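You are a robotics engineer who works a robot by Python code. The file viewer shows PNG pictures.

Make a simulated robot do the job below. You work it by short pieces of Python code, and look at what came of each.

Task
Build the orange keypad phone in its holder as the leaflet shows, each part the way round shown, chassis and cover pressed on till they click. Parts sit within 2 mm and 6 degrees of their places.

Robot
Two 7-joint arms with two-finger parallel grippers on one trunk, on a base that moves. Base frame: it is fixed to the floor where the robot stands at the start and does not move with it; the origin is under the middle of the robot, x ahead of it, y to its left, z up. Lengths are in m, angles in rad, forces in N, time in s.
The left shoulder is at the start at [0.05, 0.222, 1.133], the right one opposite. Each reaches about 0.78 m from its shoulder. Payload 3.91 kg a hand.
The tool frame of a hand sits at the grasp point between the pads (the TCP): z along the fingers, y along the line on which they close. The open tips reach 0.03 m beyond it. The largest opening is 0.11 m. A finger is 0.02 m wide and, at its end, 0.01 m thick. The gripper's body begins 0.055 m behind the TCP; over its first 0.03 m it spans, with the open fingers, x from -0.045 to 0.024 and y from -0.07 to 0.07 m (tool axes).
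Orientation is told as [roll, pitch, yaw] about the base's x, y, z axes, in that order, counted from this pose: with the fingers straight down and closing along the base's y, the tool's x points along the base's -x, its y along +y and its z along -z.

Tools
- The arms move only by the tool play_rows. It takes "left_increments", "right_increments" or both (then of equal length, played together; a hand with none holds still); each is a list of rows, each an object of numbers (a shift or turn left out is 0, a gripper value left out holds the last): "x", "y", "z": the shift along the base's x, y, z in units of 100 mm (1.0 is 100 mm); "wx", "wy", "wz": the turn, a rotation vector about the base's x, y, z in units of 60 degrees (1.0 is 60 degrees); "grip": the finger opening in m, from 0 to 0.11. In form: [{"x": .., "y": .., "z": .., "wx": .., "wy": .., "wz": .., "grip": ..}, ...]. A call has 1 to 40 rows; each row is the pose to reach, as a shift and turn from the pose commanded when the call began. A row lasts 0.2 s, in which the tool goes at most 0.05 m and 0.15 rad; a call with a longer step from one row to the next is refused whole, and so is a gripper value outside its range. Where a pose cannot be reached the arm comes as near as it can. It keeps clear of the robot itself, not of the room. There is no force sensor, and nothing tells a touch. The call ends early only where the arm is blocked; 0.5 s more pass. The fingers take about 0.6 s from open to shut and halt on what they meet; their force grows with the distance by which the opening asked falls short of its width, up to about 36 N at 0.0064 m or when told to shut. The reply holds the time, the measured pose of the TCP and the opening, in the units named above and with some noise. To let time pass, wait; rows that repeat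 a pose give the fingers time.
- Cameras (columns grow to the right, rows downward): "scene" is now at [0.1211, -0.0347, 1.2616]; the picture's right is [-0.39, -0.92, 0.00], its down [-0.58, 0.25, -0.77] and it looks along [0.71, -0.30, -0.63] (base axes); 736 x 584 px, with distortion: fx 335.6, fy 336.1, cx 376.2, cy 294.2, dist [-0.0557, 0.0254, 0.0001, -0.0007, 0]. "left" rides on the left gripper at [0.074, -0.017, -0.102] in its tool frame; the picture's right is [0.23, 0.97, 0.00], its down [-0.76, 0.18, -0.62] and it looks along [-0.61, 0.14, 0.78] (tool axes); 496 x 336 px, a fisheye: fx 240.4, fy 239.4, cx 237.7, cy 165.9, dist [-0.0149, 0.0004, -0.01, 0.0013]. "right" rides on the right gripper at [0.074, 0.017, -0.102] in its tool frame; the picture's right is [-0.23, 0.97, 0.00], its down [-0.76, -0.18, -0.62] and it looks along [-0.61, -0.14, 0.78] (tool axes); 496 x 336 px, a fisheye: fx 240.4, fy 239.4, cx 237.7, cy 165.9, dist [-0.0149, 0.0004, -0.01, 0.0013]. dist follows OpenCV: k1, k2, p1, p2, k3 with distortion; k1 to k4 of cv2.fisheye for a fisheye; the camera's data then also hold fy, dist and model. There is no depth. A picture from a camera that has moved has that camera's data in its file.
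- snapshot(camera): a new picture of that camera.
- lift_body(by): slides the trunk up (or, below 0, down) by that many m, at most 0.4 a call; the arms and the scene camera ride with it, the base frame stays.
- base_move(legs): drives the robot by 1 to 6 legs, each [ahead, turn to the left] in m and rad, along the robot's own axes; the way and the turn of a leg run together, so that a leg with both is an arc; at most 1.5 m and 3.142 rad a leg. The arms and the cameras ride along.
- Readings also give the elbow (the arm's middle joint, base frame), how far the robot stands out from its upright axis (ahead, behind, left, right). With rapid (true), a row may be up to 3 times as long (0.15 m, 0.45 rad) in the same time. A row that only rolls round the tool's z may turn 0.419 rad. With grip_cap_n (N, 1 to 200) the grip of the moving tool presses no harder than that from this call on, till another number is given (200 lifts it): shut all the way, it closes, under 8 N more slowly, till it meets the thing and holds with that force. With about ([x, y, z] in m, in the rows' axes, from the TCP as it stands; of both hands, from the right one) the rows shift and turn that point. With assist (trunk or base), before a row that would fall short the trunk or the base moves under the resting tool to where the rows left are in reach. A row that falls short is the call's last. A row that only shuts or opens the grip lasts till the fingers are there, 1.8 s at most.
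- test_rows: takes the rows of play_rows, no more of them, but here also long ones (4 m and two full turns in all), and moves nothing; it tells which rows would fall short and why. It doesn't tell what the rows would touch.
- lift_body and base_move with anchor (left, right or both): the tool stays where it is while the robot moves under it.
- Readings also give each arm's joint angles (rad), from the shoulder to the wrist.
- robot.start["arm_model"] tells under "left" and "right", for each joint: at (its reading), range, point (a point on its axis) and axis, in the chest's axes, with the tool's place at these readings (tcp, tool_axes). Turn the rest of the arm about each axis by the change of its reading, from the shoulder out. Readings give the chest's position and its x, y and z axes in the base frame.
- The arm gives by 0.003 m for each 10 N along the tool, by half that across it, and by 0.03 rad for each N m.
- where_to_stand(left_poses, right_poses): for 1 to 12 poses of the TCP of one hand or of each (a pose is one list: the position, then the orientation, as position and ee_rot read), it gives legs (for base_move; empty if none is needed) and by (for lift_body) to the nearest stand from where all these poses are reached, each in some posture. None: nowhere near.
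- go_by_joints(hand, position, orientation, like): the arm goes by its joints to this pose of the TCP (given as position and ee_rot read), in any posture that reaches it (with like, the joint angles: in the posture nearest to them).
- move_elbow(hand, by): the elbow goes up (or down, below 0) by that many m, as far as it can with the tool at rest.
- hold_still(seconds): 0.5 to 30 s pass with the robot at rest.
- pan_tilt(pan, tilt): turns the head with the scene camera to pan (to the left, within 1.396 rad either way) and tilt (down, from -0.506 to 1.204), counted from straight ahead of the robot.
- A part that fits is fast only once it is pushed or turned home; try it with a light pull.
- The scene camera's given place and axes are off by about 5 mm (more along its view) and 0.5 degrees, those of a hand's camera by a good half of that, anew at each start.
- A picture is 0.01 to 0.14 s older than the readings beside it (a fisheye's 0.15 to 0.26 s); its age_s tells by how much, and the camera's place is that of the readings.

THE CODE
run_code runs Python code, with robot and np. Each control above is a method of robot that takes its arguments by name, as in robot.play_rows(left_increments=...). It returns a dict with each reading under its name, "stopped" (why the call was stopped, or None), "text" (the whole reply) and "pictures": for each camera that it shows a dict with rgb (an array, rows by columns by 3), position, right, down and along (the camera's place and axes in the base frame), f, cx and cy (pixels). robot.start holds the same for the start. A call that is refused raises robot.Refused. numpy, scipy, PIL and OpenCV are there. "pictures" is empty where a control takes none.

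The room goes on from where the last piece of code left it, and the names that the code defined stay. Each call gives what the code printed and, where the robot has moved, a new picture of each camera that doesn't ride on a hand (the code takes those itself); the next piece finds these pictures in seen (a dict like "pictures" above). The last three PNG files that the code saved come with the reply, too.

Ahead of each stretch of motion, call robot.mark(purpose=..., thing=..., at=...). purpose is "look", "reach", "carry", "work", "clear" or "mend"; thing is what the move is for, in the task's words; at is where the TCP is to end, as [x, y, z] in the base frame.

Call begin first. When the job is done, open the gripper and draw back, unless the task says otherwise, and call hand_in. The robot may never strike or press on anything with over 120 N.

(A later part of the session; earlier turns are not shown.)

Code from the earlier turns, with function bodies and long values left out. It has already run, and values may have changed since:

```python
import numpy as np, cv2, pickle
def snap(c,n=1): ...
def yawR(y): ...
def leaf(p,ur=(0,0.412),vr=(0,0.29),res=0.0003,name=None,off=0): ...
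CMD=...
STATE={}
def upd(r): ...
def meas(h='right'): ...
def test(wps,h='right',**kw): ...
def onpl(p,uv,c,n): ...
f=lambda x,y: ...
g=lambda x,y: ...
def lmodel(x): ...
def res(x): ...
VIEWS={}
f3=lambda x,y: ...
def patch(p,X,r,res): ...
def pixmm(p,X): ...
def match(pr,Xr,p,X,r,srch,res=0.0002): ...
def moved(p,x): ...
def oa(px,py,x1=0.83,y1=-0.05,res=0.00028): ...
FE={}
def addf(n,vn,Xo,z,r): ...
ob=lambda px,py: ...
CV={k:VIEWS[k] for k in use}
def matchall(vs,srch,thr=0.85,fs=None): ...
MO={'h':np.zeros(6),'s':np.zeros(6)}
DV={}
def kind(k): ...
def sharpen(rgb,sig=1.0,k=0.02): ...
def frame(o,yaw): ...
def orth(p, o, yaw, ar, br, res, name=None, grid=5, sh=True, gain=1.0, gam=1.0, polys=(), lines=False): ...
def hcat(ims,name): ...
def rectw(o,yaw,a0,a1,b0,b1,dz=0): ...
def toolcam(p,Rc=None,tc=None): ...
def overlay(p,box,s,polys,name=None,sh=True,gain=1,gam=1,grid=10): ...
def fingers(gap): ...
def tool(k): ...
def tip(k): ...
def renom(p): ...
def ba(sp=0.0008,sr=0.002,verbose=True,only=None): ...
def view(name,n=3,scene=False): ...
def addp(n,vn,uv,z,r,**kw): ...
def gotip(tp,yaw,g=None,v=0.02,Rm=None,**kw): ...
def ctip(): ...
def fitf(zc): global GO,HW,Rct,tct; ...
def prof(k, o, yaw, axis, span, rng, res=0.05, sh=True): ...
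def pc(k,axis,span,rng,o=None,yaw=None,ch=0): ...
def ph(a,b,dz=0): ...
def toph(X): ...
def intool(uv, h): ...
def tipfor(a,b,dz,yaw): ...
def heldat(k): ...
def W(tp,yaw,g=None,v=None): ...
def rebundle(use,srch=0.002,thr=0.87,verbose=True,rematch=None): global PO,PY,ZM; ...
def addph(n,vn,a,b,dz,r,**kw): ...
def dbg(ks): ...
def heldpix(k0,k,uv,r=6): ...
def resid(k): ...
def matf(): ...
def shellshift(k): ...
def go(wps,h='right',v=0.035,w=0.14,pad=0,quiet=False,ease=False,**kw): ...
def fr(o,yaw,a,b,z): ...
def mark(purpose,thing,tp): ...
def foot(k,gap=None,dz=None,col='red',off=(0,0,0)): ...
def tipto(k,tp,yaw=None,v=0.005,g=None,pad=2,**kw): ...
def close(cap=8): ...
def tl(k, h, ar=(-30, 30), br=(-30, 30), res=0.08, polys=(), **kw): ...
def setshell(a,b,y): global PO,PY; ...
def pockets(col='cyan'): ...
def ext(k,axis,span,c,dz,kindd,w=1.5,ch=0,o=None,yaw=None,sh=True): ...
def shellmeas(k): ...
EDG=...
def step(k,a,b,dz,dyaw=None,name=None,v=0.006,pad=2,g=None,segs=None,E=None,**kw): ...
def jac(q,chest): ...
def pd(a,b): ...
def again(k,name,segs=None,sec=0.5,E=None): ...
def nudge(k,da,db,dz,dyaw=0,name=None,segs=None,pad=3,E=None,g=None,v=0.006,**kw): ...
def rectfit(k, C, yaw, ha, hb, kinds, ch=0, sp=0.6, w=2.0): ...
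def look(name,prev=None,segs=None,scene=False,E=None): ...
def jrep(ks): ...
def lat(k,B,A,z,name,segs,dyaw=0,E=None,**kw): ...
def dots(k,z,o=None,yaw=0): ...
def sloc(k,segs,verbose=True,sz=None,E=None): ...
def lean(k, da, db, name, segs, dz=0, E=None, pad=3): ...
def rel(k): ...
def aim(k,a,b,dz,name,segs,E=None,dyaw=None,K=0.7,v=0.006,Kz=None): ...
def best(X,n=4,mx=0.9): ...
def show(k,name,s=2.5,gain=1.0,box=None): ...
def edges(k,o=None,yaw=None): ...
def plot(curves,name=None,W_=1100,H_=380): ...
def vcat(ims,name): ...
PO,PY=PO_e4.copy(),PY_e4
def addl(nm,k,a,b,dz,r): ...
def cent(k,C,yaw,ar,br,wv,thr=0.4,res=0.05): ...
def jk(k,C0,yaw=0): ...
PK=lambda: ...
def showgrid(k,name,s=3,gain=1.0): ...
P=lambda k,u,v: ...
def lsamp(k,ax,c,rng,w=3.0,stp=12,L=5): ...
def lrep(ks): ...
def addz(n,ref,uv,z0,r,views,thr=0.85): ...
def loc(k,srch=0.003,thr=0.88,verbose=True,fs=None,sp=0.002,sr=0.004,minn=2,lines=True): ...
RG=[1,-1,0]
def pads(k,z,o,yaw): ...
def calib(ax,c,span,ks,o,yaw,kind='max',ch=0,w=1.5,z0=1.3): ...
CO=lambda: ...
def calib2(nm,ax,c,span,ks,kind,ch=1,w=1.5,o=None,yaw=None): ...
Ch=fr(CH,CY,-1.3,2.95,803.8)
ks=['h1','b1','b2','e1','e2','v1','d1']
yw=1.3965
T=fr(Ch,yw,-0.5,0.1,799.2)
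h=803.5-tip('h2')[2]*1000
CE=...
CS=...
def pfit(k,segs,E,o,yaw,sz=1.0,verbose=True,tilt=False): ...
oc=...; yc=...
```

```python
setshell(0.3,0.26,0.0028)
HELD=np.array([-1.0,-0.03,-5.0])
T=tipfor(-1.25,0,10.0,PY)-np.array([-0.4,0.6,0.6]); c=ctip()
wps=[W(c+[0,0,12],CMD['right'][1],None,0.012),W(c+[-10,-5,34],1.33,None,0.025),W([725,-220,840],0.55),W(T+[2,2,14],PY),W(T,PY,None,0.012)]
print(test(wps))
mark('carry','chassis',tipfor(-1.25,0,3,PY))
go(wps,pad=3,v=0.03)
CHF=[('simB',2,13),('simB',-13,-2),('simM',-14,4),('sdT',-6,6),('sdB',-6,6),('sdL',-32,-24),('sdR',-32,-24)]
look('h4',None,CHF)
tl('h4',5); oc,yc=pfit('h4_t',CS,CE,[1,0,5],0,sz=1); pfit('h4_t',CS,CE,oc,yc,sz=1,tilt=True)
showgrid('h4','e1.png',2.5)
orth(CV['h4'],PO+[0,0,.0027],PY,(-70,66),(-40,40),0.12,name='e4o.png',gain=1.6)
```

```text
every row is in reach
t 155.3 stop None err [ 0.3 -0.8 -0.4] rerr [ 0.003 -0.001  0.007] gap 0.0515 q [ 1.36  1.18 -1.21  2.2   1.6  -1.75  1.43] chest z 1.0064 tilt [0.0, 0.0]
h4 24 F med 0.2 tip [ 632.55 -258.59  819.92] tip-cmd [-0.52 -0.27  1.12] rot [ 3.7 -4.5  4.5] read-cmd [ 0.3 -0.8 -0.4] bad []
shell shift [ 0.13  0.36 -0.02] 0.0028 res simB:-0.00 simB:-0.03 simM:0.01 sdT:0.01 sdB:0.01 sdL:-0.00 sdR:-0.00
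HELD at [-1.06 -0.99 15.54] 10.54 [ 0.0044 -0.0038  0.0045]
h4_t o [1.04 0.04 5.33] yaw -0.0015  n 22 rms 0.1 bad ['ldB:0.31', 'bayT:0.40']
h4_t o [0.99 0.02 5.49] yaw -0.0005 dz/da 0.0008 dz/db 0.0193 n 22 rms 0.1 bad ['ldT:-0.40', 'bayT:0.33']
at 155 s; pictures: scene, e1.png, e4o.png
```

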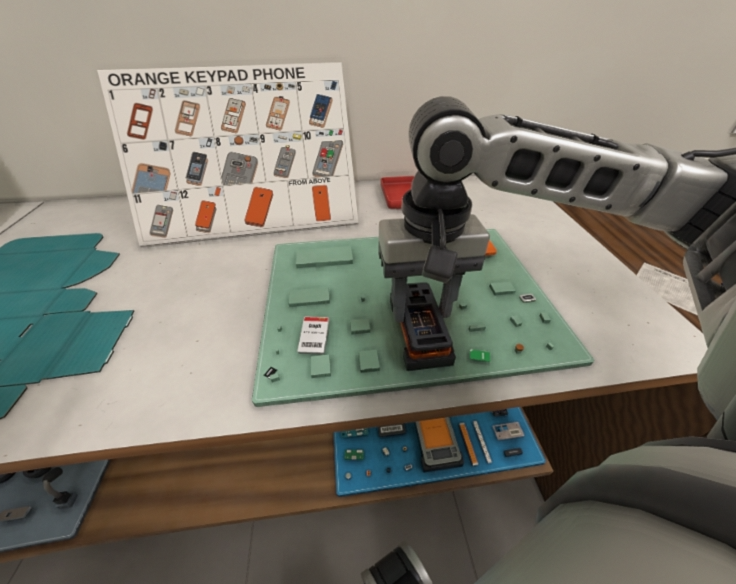

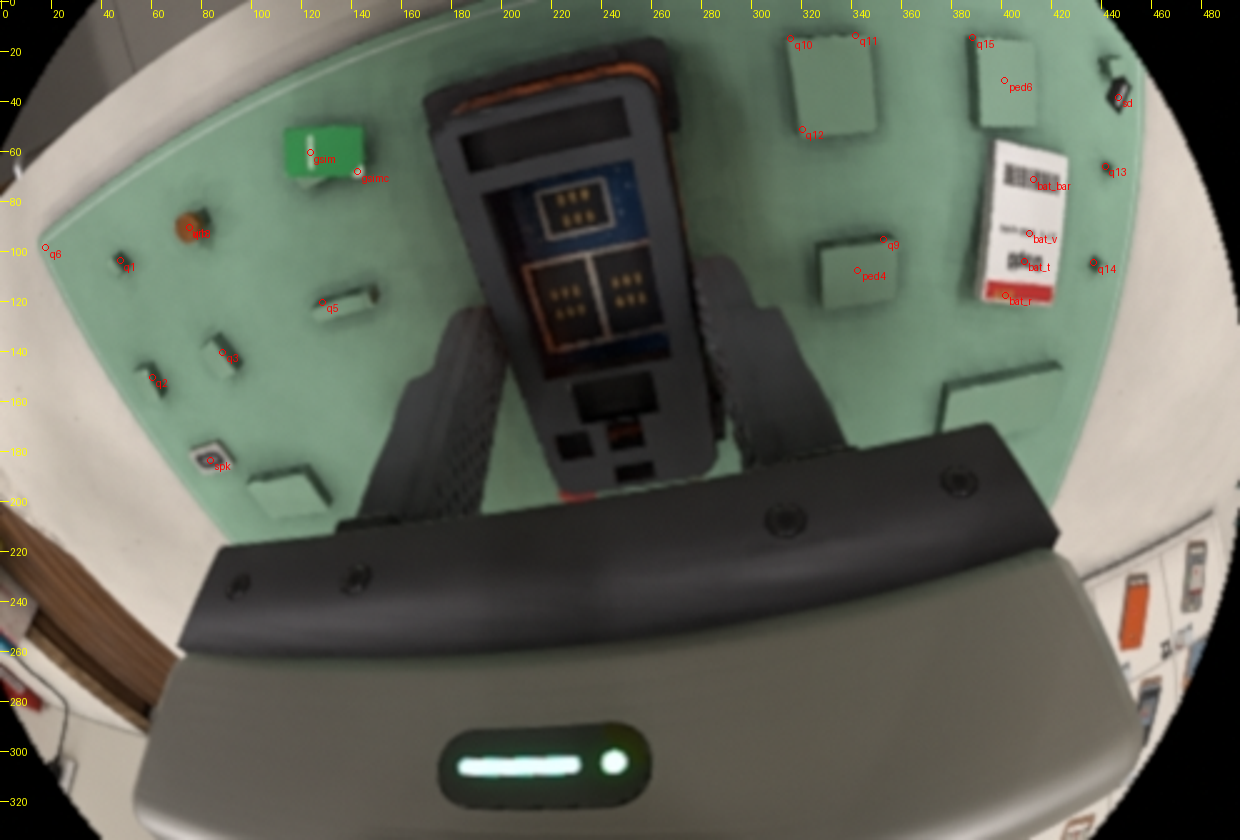

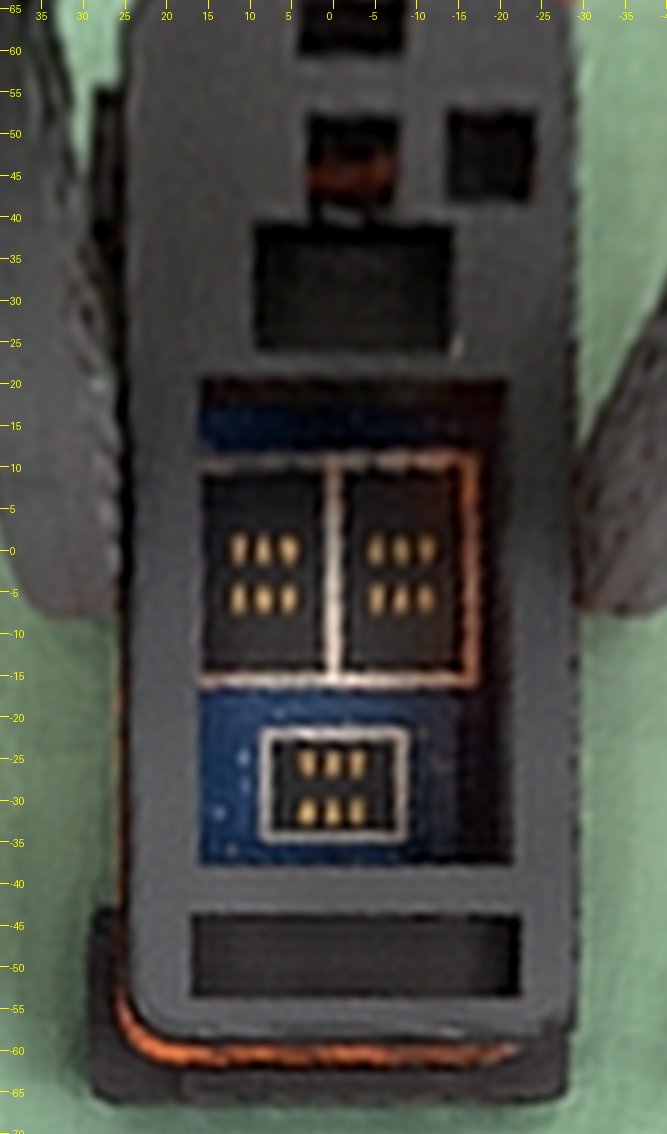

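```python
HELD=np.array([-1.03,0.02,-5.3]); SER=['h4']; rel('h4')
CHF+=[('simT',-13,-2),('simR',-14,6)]
aim('h4',-1.2,0,6.0,'h5',CHF)
orth(CV['h5'],PO+[0,0,.0027],PY,(-70,66),(-40,40),0.12,name='e4o.png',gain=1.6)
```

```text
aim [-0.17  0.94 -4.54]
h5 22 F med 0.2 tip [ 632.53 -258.12  815.37] tip-cmd [-0.54 -0.75  1.11] rot [ 3.6 -3.8 -3. ] read-cmd [-0.1 -0.7 -0.4] bad []
shell shift [ 0.16  0.36 -0.11] 0.0047 res simB:0.02 simB:-0.02 simM:-0.04 sdT:0.02 sdB:0.00 sdL:-0.00 sdR:-0.02 simT:-0.04 simR:0.06
HELD at [-1.17 -0.5  11.38] 6.08 [ 0.0042 -0.0032 -0.005 ]
tilt [0.0, 0.0] 156.2
at 156 s; pictures: scene, e4o.png
```

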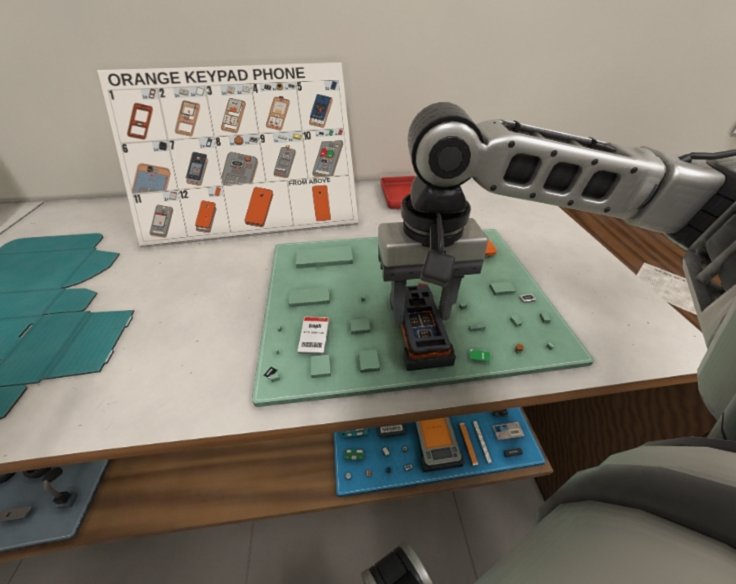

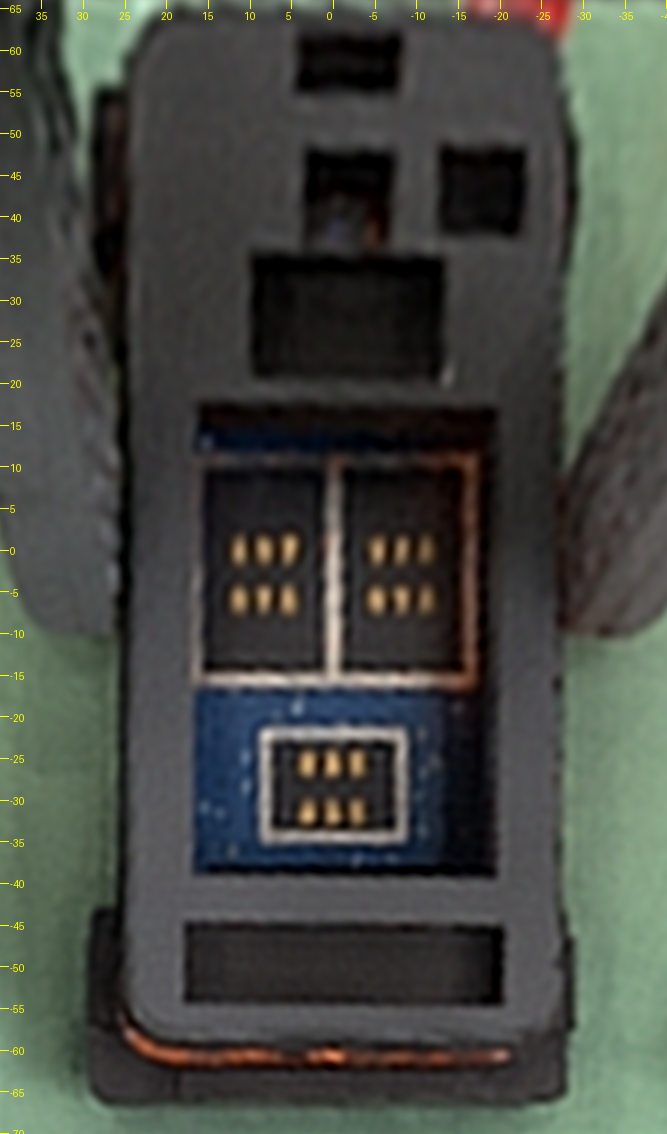

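```python
VIEWS['h5']['ey']=-0.0062
aim('h5',-1.2,0.1,4.3,'h6',CHF,dyaw=0.0,K=0.7,v=0.004)
orth(CV['h6'],PO+[0,0,.0027],PY,(-70,66),(-40,40),0.12,name='e4o.png',gain=1.6)
```

```text
aim [-0.02  0.45 -1.76]
h6 24 F med 0.2 tip [ 632.89 -256.89  813.79] tip-cmd [-0.23  0.03  1.29] rot [ 3.  -4.3 -1. ] read-cmd [ 0.9  1.  -0.3] bad []
shell shift [ 0.26  0.38 -0.23] 0.003 res simB:0.04 simB:0.02 simM:-0.01 sdT:0.06 sdB:-0.02 sdL:0.01 sdR:-0.05 simT:-0.11 simR:0.05
HELD at [-1.12  0.76  9.92] 4.62 [ 0.0036 -0.0037  0.005 ]
tilt [0.0, 0.0] 157.1
at 157 s; pictures: scene, e4o.png
```

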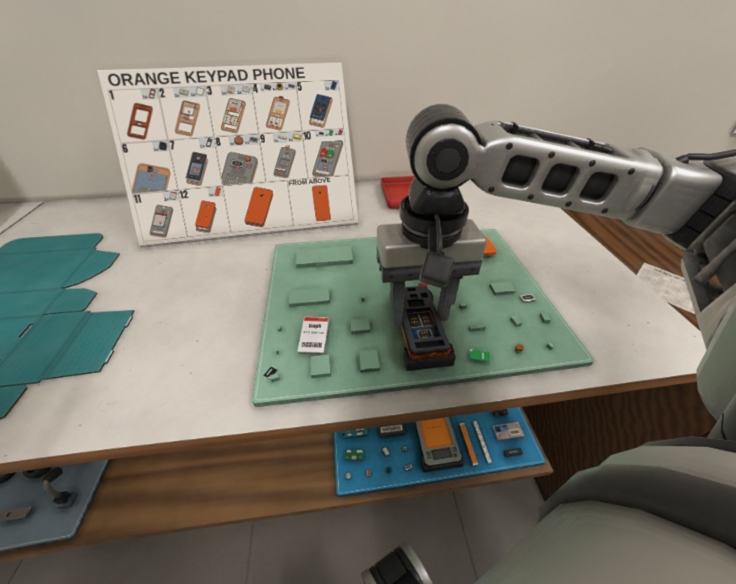

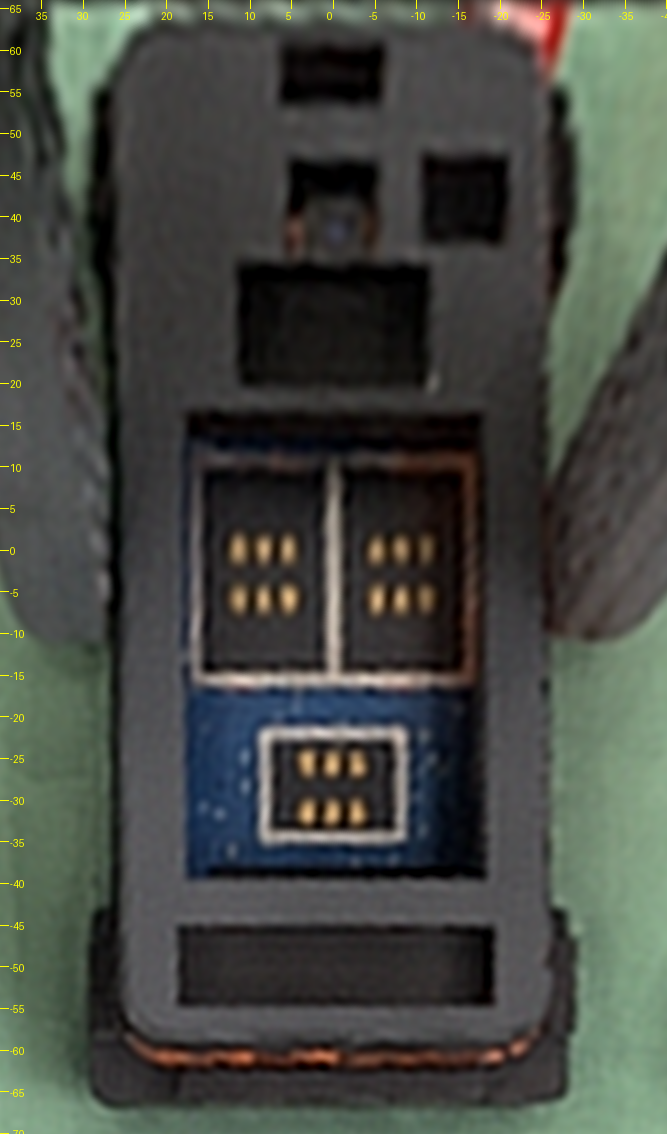

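```python
setshell(0.2,0.36,0.003)
aim('h6',-1.2,0.0,3.3,'h7',CHF,K=0.7,v=0.004)
tl('h7',5); oc,yc=pfit('h7_t',CS,CE,[1,0,5.3],0,sz=1); pfit('h7_t',CS,CE,oc,yc,sz=1,tilt=True)
orth(CV['h7'],PO+[0,0,.0027],PY,(-70,66),(-40,40),0.12,name='e4o.png',gain=1.6)
```

```text
aim [-0.06 -0.56 -1.22]
h7 24 F med 0.18 tip [ 632.85 -256.95  812.74] tip-cmd [-0.12  0.52  1.46] rot [ 3.2 -4.7 -0.6] read-cmd [ 0.7  0.6 -0.4] bad []
shell shift [ 0.22  0.38 -0.2 ] 0.0042 res simB:0.04 simB:0.03 simM:-0.05 sdT:0.05 sdB:0.01 sdL:0.01 sdR:-0.05 simT:-0.17 simR:0.10
HELD at [-1.11  0.7   8.85] 3.55 [ 0.0039 -0.0041  0.0043]
tilt [-0.0001, 0.0] 158.0
h7_t o [1.05 0.03 5.3 ] yaw -0.0018  n 22 rms 0.1 bad ['ldB:0.28', 'bayT:0.40']
h7_t o [1.   0.02 5.5 ] yaw -0.0011 dz/da -0.0005 dz/db 0.0170 n 22 rms 0.09 bad ['ldT:-0.29', 'bayT:0.33']
at 158 s; pictures: scene, e4o.png
```

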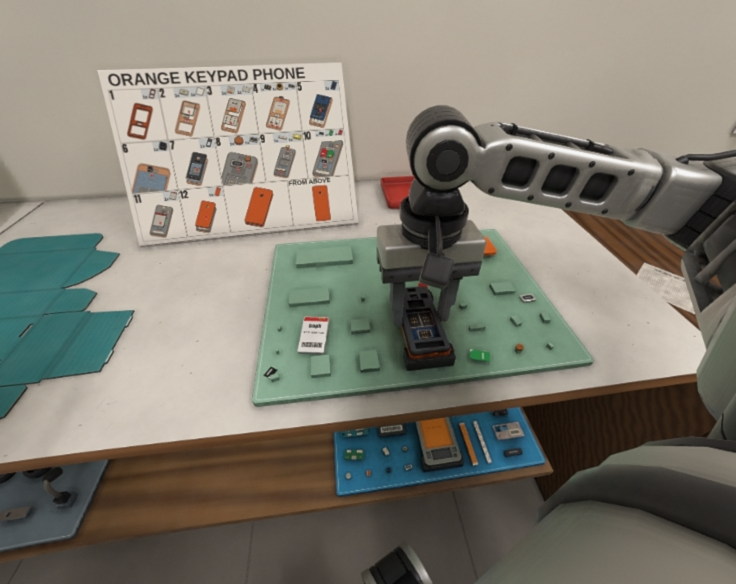

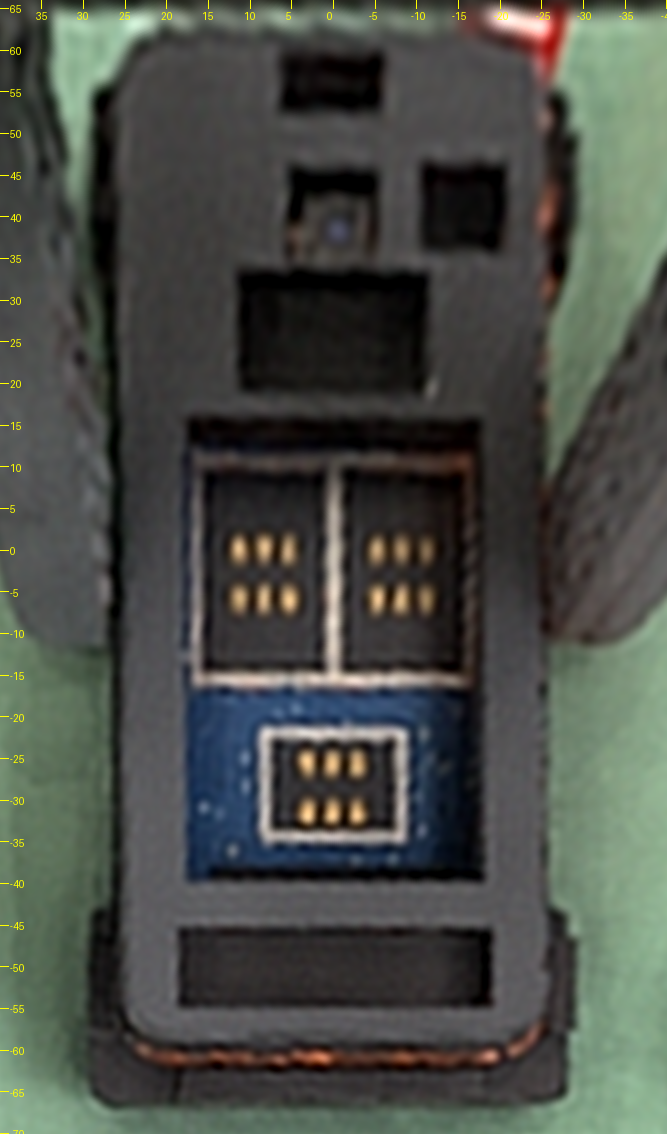

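```python
lat('h7',0,-0.9,-0.5,'h8',CHF,v=0.004); rel('h8'); SER.append('h8')
tl('h8',5); oc,yc=pfit('h8_t',CS,CE,[1,0,5.3],0,sz=1)
orth(CV['h8'],PO+[0,0,.0027],PY,(-70,66),(-40,40),0.12,name='e4o.png',gain=1.6)
```

```text
t 158.9 stop None err [ 1.  -0.3  0.8] rerr [ 0.003  0.    -0.   ] gap 0.0515 q [ 1.34  1.17 -1.22  2.2   1.58 -1.73  1.43] chest z 1.0064 tilt [-0.0001, 0.0001]
h8 24 F med 0.17 tip [ 632.55 -257.75  812.41] tip-cmd [-0.13  0.57  1.63] rot [ 4.1 -4.6 -0.9] read-cmd [ 1.  -0.3  0.8] bad []
shell shift [ 0.29  0.29 -0.35] 0.0028 res simB:0.05 simB:0.03 simM:-0.00 sdT:0.03 sdB:-0.01 sdL:-0.02 sdR:-0.02 simT:-0.11 simR:0.04
HELD at [-1.34 -0.05  8.66] 3.36 [ 0.0048 -0.0039  0.0053]
  moved B,A,z [-0.02 -0.85 -0.33]
h8_t o [1.03 0.06 5.34] yaw -0.0019  n 22 rms 0.11 bad ['vbB:-0.26', 'ldB:0.32', 'bayT:0.44']
at 159 s; pictures: scene, e4o.png
```

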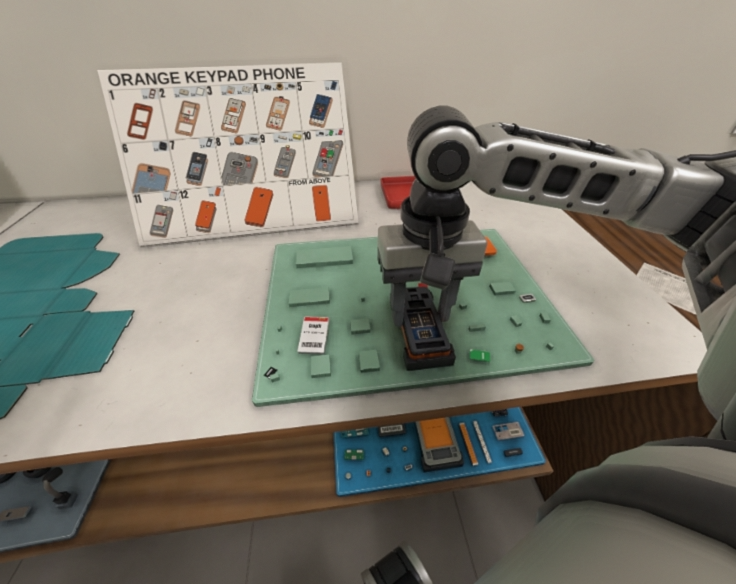

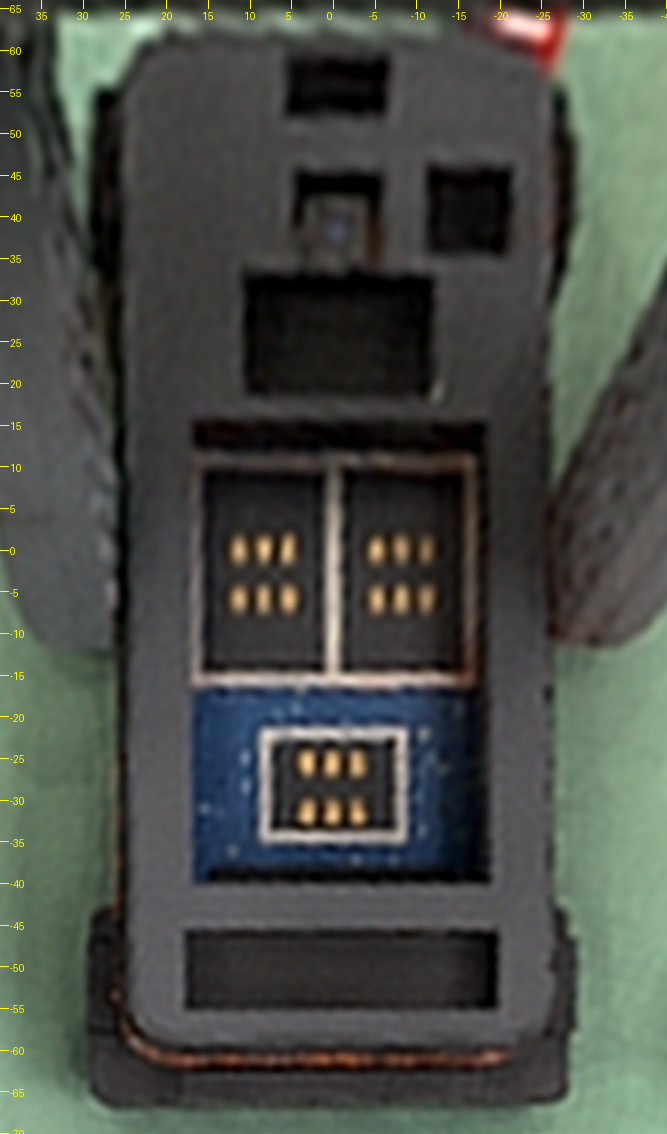

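```python
mark('work','chassis',ctip())
def chk(k):
    tl(k,5); oc,yc=pfit(k+'_t',CS,CE,[1,0,5.3],0,sz=1,verbose=False); pfit(k+'_t',CS,CE,oc,yc,sz=1,tilt=True)
    print('chassis top z',round(tip(k)[2]*1000+oc[2],2),'h',oc.round(2),'tilt',STATE['chest axes'][2][:2])
setshell(0.25,0.33,0.003)
nudge('h8',0,0,-4.2,name='h9',segs=CHF,v=0.005,grip_cap_n=30); chk('h9')
orth(CV['h9'],PO+[0,0,.0027],PY,(-70,66),(-40,40),0.12,name='e4o.png',gain=1.6)
```

```text
t 159.8 stop None err [0.3 1.3 3.5] rerr [-0.004 -0.003  0.001] gap 0.0512 q [ 1.34  1.17 -1.22  2.2   1.58 -1.74  1.43] chest z 1.0064 tilt [-0.0008, 0.0004]
h9 24 F med 0.23 tip [ 632.55 -257.62  811.93] tip-cmd [-0.12  0.7   5.35] rot [-2.2 -7.  -1.3] read-cmd [0.3 1.3 3.5] bad []
shell shift [ 0.23  0.26 -0.16] 0.0016 res simB:0.06 simB:-0.00 simM:0.04 sdT:0.04 sdB:0.02 sdL:0.00 sdR:-0.06 simT:-0.15 simR:0.02
HELD at [-1.32  0.14  7.99] 2.68 [-0.001  -0.0072  0.0061]
h9_t o [1.   0.01 5.45] yaw -0.0005 dz/da -0.0036 dz/db 0.0189 n 22 rms 0.08 bad ['bayT:0.47']
chassis top z 817.01 h [ 1.1  -0.01  5.08] tilt [-0.0008, 0.0004]
at 160 s; pictures: scene, e4o.png
```

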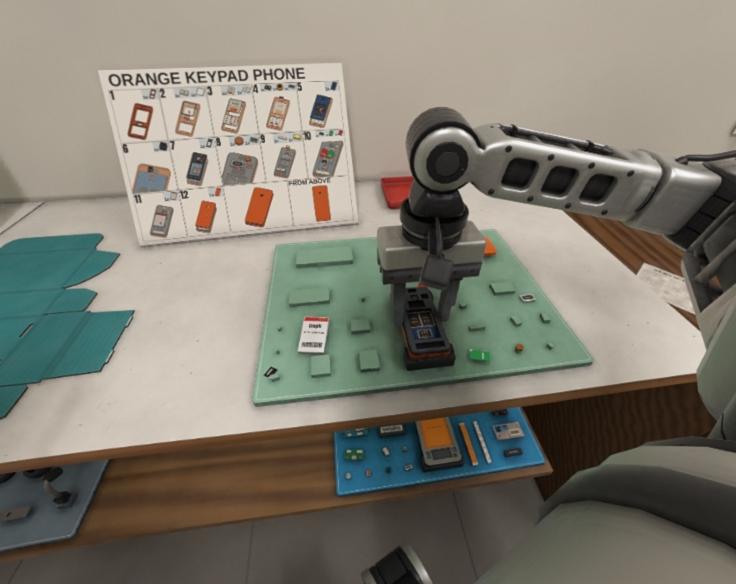

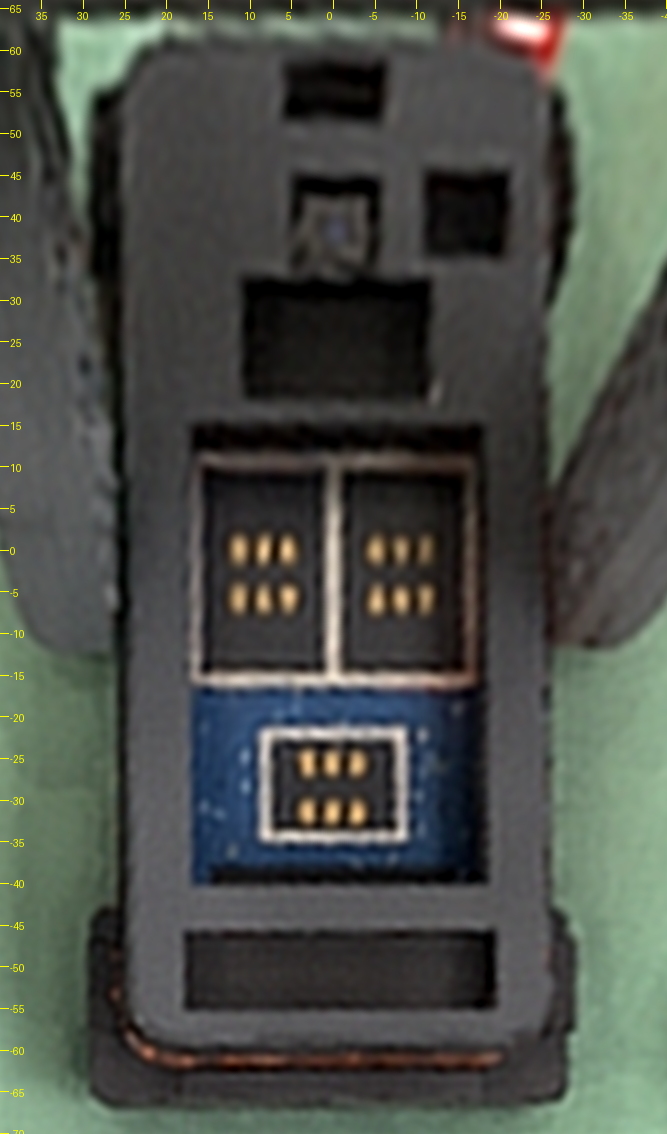

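```python
nudge('h9',0,0,-4.2,name='h10',segs=CHF,v=0.005); chk('h10')
orth(CV['h10'],PO+[0,0,.0027],PY,(-70,66),(-40,40),0.12,name='e4o.png',gain=1.6)
```

```text
t 160.7 stop None err [0.2 1.3 7.4] rerr [-0.002 -0.006  0.001] gap 0.0512 q [ 1.34  1.17 -1.22  2.2   1.57 -1.74  1.43] chest z 1.0067 tilt [-0.0015, 0.0006]
h10 22 F med 0.2 tip [ 632.58 -257.62  811.56] tip-cmd [-0.1   0.7   9.18] rot [-1.4 -8.2 -1.3] read-cmd [0.2 1.3 7.4] bad []
shell shift [ 0.29  0.26 -0.31] 0.0021 res simB:0.04 simB:0.03 simM:-0.02 sdT:0.03 sdB:0.00 sdL:0.01 sdR:-0.05 simT:-0.13 simR:0.06
HELD at [-1.36  0.14  7.79] 2.48 [ 0.     -0.0083  0.0056]
h10_t o [1.01 0.05 5.71] yaw -0.0001 dz/da -0.0065 dz/db 0.0128 n 22 rms 0.09 bad ['bayT:0.38']
chassis top z 816.82 h [1.15 0.01 5.26] tilt [-0.0015, 0.0006]
at 161 s; pictures: scene, e4o.png
```

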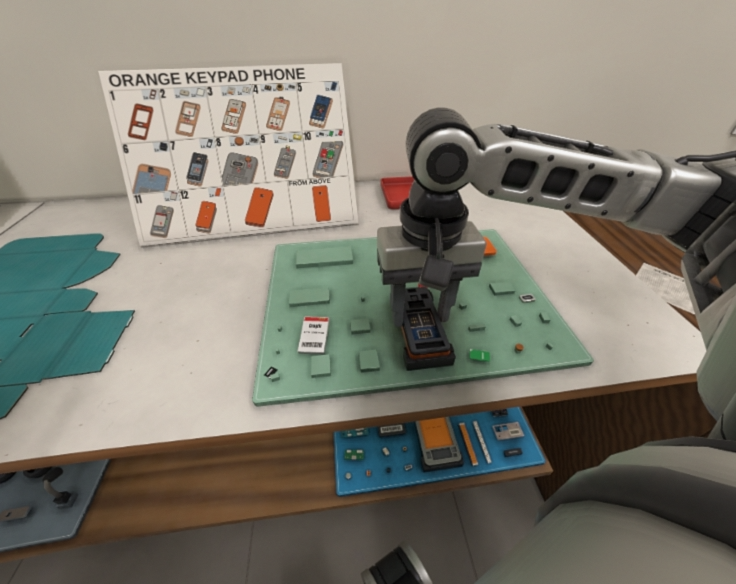

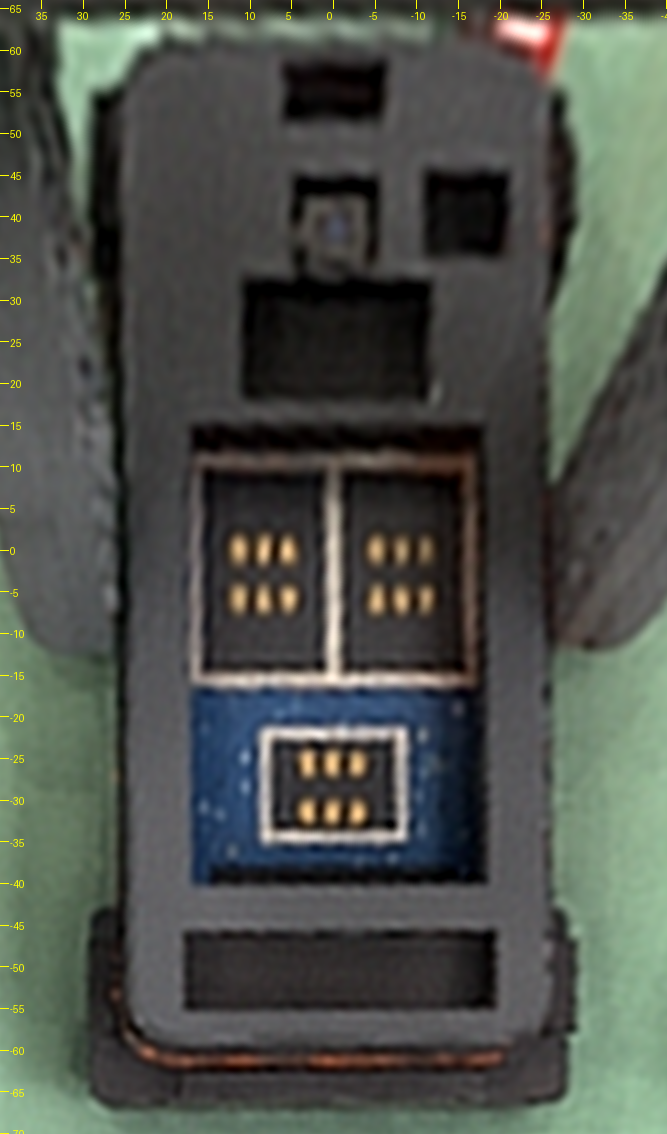

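```python
nudge('h10',0,0,10.3,name='h11',segs=None,v=0.007); chk('h11')
for k in ['h8','h10','h11']:
    tl(k,0); ob,yb_=pfit(k+'_t',CHF,EDG,[2.3,0,-2.8],0,sz=3)
orth(CV['h11'],PO+[0,0,.0027],PY,(-70,66),(-40,40),0.12,name='e4o.png',gain=1.6)
```

```text
t 161.8 stop None err [-0.8  1.6  0.2] rerr [ 0.004 -0.001  0.001] gap 0.0512 q [ 1.34  1.17 -1.22  2.21  1.59 -1.74  1.43] chest z 1.0071 tilt [0.0, 0.0]
h11 8 F med 0.25 tip [ 631.43 -257.69  812.31] tip-cmd [-1.24  0.63 -0.37] rot [-2.4 -1.2  0.7] read-cmd [-0.8  1.6  0.2] bad ['q5']
HELD at [-2.44 -0.12  8.52] 3.22 [-0.0022 -0.0016  0.0076]
h11_t o [1.04 0.05 5.7 ] yaw 0.0006 dz/da -0.0044 dz/db 0.0162 n 22 rms 0.07 bad ['ldT:-0.38', 'bayT:0.31']
chassis top z 817.62 h [1.15 0.03 5.31] tilt [0.0, 0.0]
h8_t o [ 2.58 -0.06 -3.85] yaw -0.0055  n 9 rms 0.04 bad []
h10_t o [ 2.67 -0.24 -3.13] yaw -0.0059  n 9 rms 0.04 bad []
h11_t o [ 3.08 -0.25 -4.8 ] yaw -0.0064  n 9 rms 0.02 bad []
at 162 s; pictures: scene, e4o.png
```

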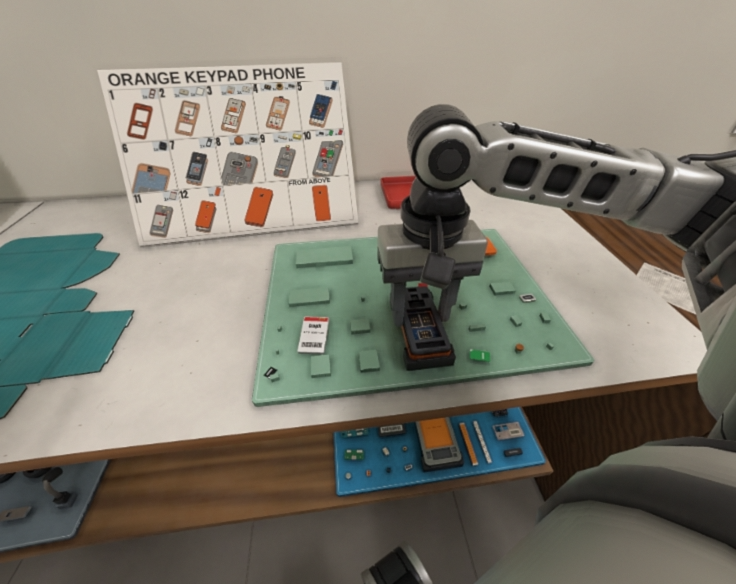

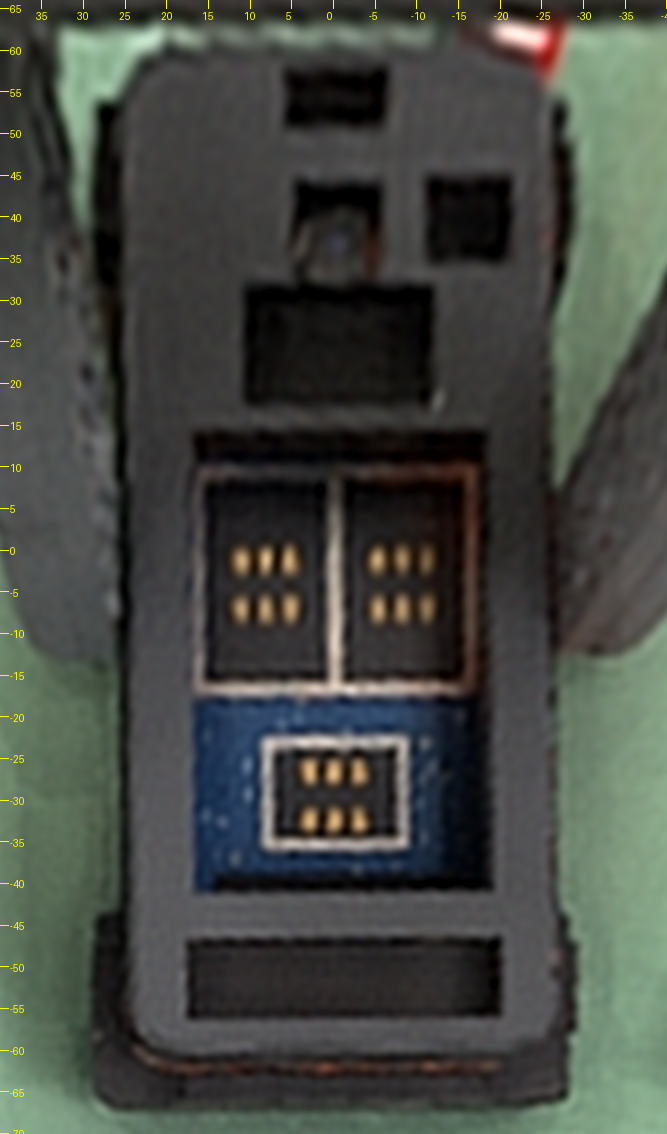

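```python
DV['h11']=DV['h8'].copy(); CV['h11']=moved(moved(VIEWS['h11'],MO['h']),DV['h11']); loc('h11')
setshell(0.25,0.33,0.003); sloc('h11',CHF,sz=3); print(heldat('h11'))
ims=[tl(k,0,(-68,62),(-34,34),0.13,gain=1.8) for k in ['h8','h10','h11']]
hcat(ims,'e4o.png')
for k in ['h7','h8','h9','h10','h11']:
    print(k,'rim',ext(k+'_t','a',(-12,12),-59,0,'max',ch=RG,o=np.zeros(3),yaw=0,w=3),'lens',np.round(cent(k+'_t',[41,0,0],0,(-3,3),(-3,3),[-0.5,-0.5,1],thr=0.6)[:2],2),pads(k+'_t',0,[-1.5,0,0],0)[::2])
```

```text
h11 24 F med 0.21 tip [ 631.52 -257.33  813.68] tip-cmd [-1.15  0.99  1.  ] rot [ 3.5 -4.3 -0.7] read-cmd [-0.8  1.6  0.2] bad []
shell shift [-0.11  0.27 -0.45] 0.0019 res simB:0.02 simB:0.02 simM:-0.01 sdT:0.02 sdB:-0.04 sdL:0.03 sdR:-0.04 simT:-0.03 simR:0.02
(array([-2.03,  0.21, 10.03]), np.float64(4.73), array([ 0.0042, -0.0037,  0.0064]))
h7 rim -58.98 lens [-1.39 -1.38] [[3.24, 7.96], [3.12, -7.99], [-22.3, -0.28]]
h8 rim -58.98 lens [-1.01 -0.46] [[3.51, 8.24], [3.46, -6.91], [-22.03, 0.65]]
h9 rim -58.94 lens [-0.59 -0.75] [[3.86, 8.2], [3.77, -7.08], [-21.76, 0.38]]
h10 rim -58.9 lens [-0.22 -0.78] [[3.97, 8.18], [3.94, -7.04], [-21.64, 0.24]]
h11 rim -58.78 lens [-1.11 -0.68] [[3.44, 8.29], [3.42, -7.26], [-21.87, 0.49]]
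at 162 s; pictures: e4o.png
```

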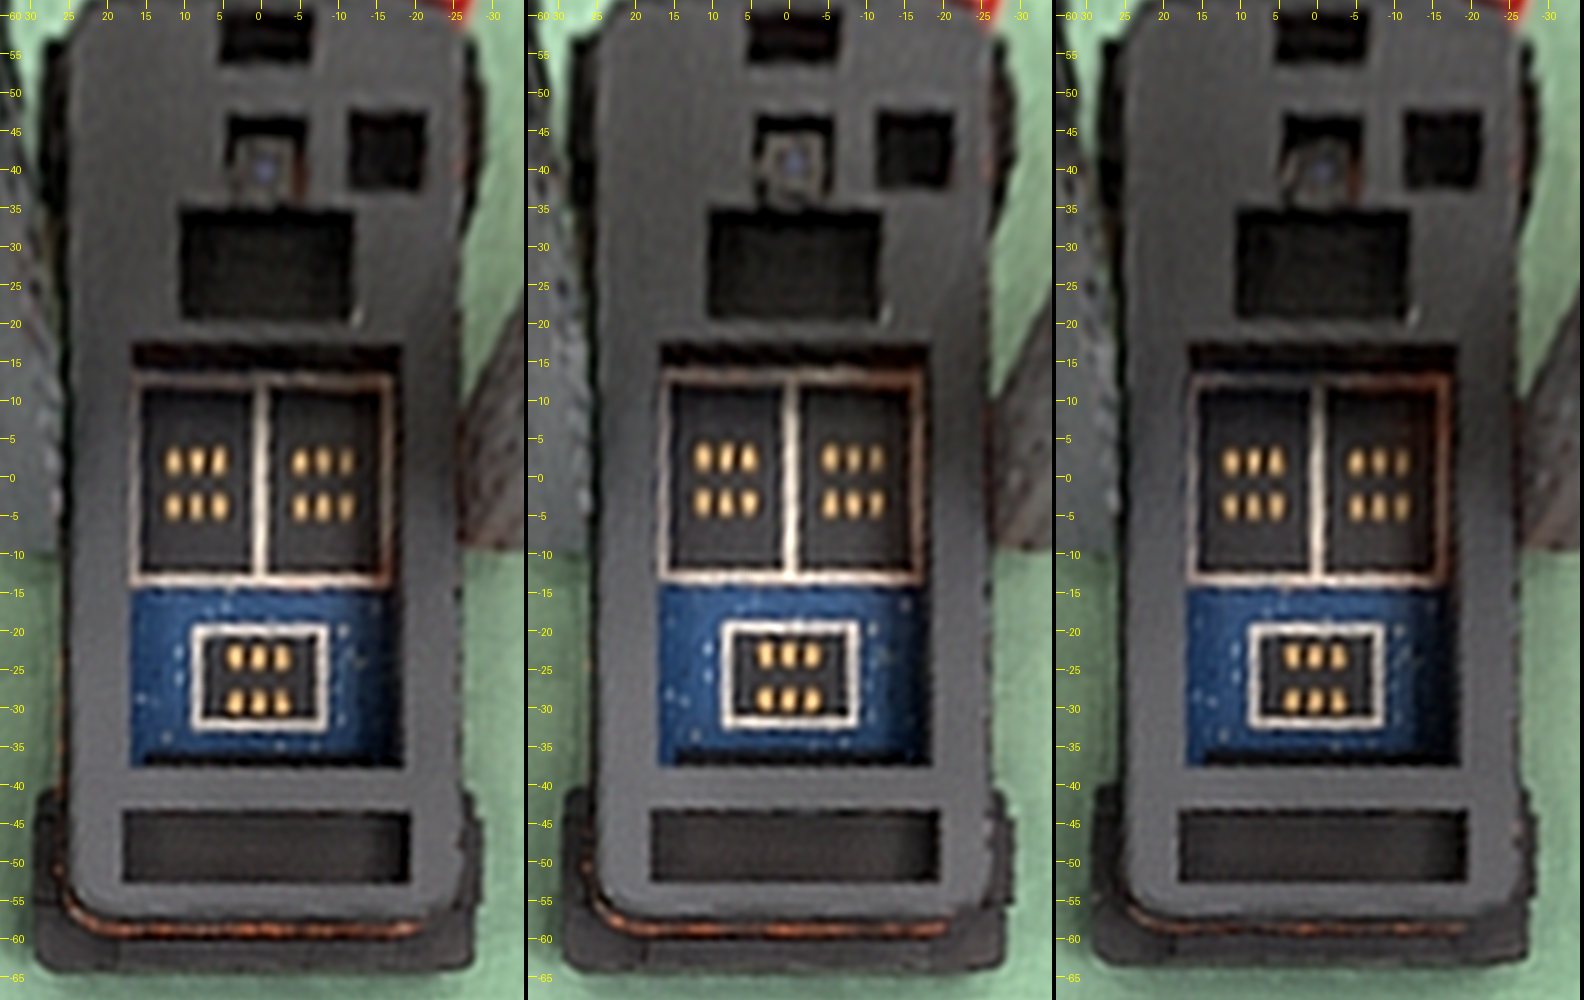

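```python
mark('mend','chassis',ctip()+[0.8,0,-1.6])
setshell(-0.05,0.3,0.002)
lat('h11',0.9,0,-1.7,'h12',CHF,v=0.004); chk('h12')
```

```text
t 162.7 stop None err [-0.2  1.9  0.2] rerr [ 0.002 -0.002  0.002] gap 0.0512 q [ 1.34  1.17 -1.22  2.2   1.58 -1.74  1.43] chest z 1.0072 tilt [-0.0002, 0.0001]
h12 23 F med 0.22 tip [ 632.78 -257.76  812.92] tip-cmd [-0.74  0.86  1.94] rot [ 3.2 -6.3 -1.2] read-cmd [-0.2  1.9  0.2] bad []
shell shift [-0.15  0.31 -0.13] 0.0029 res simB:0.01 simB:-0.01 simM:0.02 sdT:0.05 sdB:0.02 sdL:-0.01 sdR:-0.03 simT:-0.09 simR:0.02
HELD at [-0.67 -0.03  8.95] 3.65 [ 0.0042 -0.0056  0.005 ]
  moved B,A,z [ 1.33  0.01 -0.76]
h12_t o [1.02 0.07 5.73] yaw -0.0003 dz/da -0.0061 dz/db 0.0109 n 22 rms 0.09 bad ['vbR:-0.27', 'ldT:-0.30', 'bayT:0.31']
chassis top z 818.26 h [1.13 0.03 5.33] tilt [-0.0002, 0.0001]
at 163 s; pictures: scene
```

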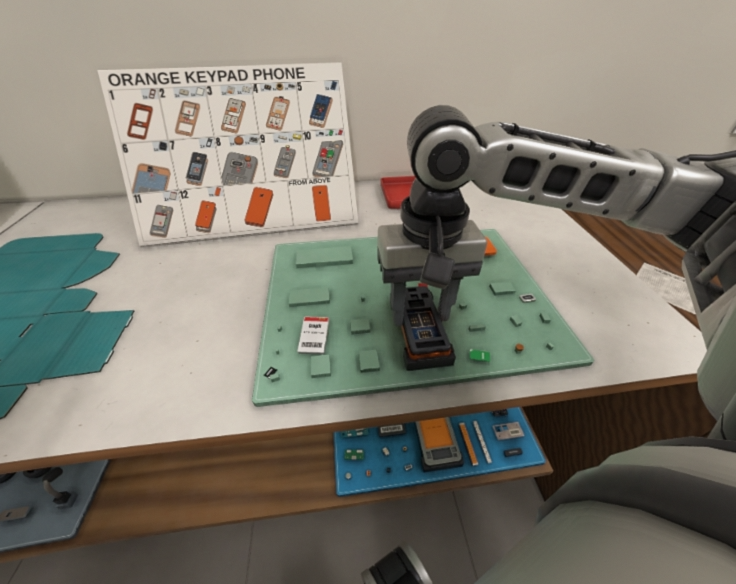

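```python
view('h12',n=6,scene=True) if False else None
s=snap('scene',8); s.pop('all'); VIEWS['hs_s']=s; CV['hs_s']=moved(s,MO['s'])
print(CV['hs_s']['position'],kind('hs_s'))
loc('hs_s',thr=0.8)
im1=overlay(CV['hs_s'],(275,238,375,315),10,[],gain=1.3)
im2=overlay(CV['hs_s'],(390,275,470,375),8,[],gain=2.0)
hcat([im1,im2],'sc.png')
```

```text
[ 0.35518939 -0.10728207  1.13353993] s
at 163 s; pictures: sc.png
```

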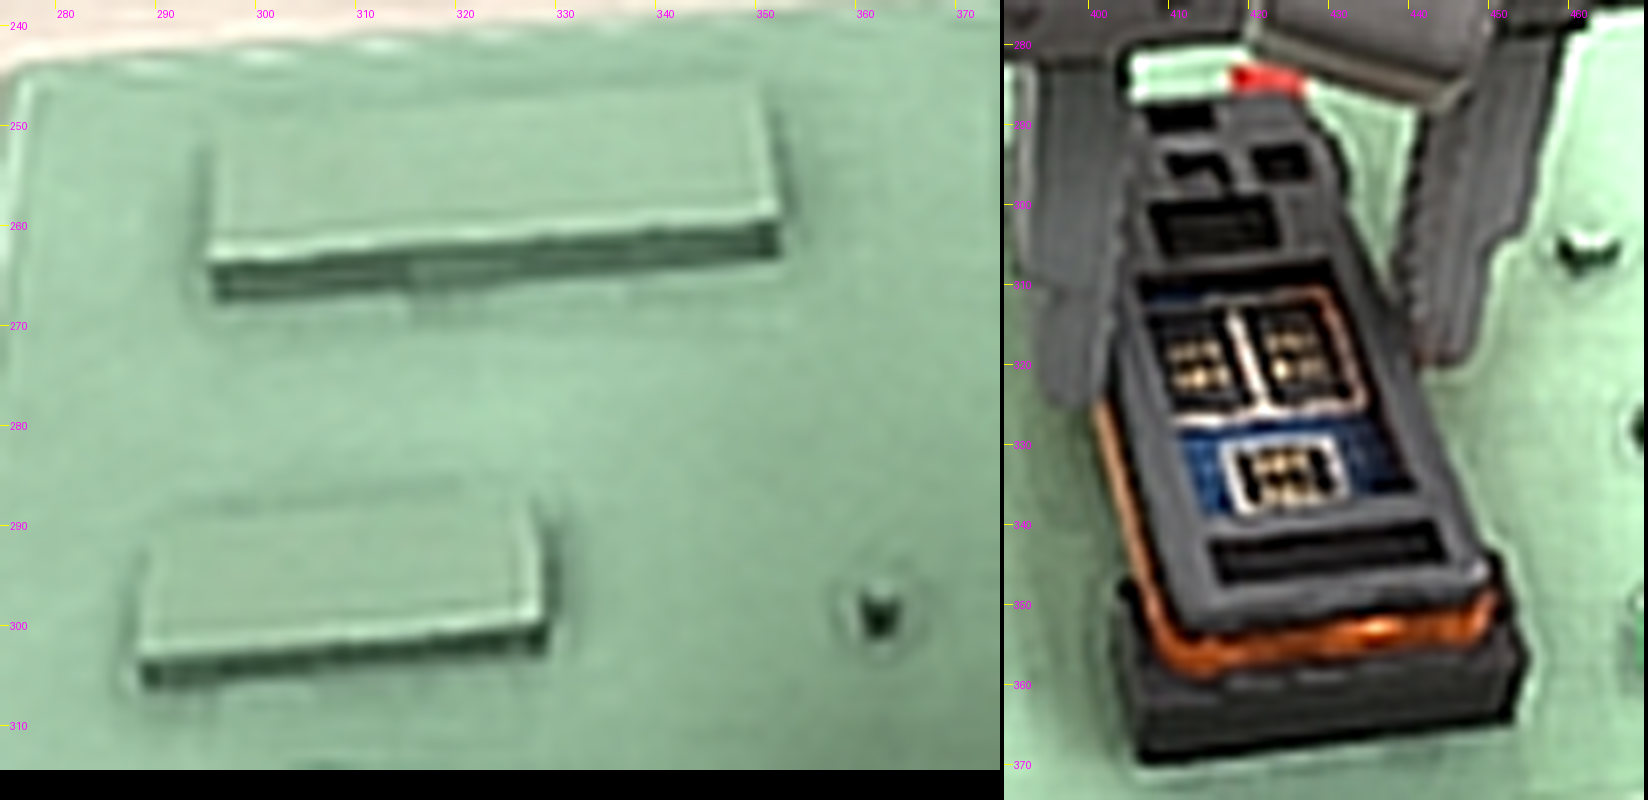

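```python
lat('h12',-0.8,0,0,'h13',CHF,v=0.004); chk('h13')
```

```text
t 163.6 stop None err [-0.3  1.4  0.6] rerr [ 0.004 -0.001  0.002] gap 0.0512 q [ 1.34  1.17 -1.22  2.21  1.58 -1.74  1.43] chest z 1.0072 tilt [-0.0001, 0.0001]
h13 25 F med 0.21 tip [ 632.05 -257.51  812.56] tip-cmd [-0.72  0.84  1.58] rot [ 3.4 -5.4 -0.7] read-cmd [-0.3  1.4  0.6] bad []
shell shift [-0.05  0.2  -0.22] 0.0013 res simB:0.03 simB:0.04 simM:0.03 sdT:0.02 sdB:0.00 sdL:0.02 sdR:-0.04 simT:-0.11 simR:-0.01
HELD at [-1.54  0.19  8.69] 3.39 [ 0.0042 -0.0047  0.007 ]
  moved B,A,z [-0.78 -0.01 -0.36]
h13_t o [1.04 0.04 5.64] yaw -0.0004 dz/da -0.0047 dz/db 0.0085 n 22 rms 0.08 bad ['ldT:-0.29', 'bayT:0.46']
chassis top z 817.9 h [1.12 0.01 5.34] tilt [-0.0001, 0.0001]
at 164 s; pictures: scene
```

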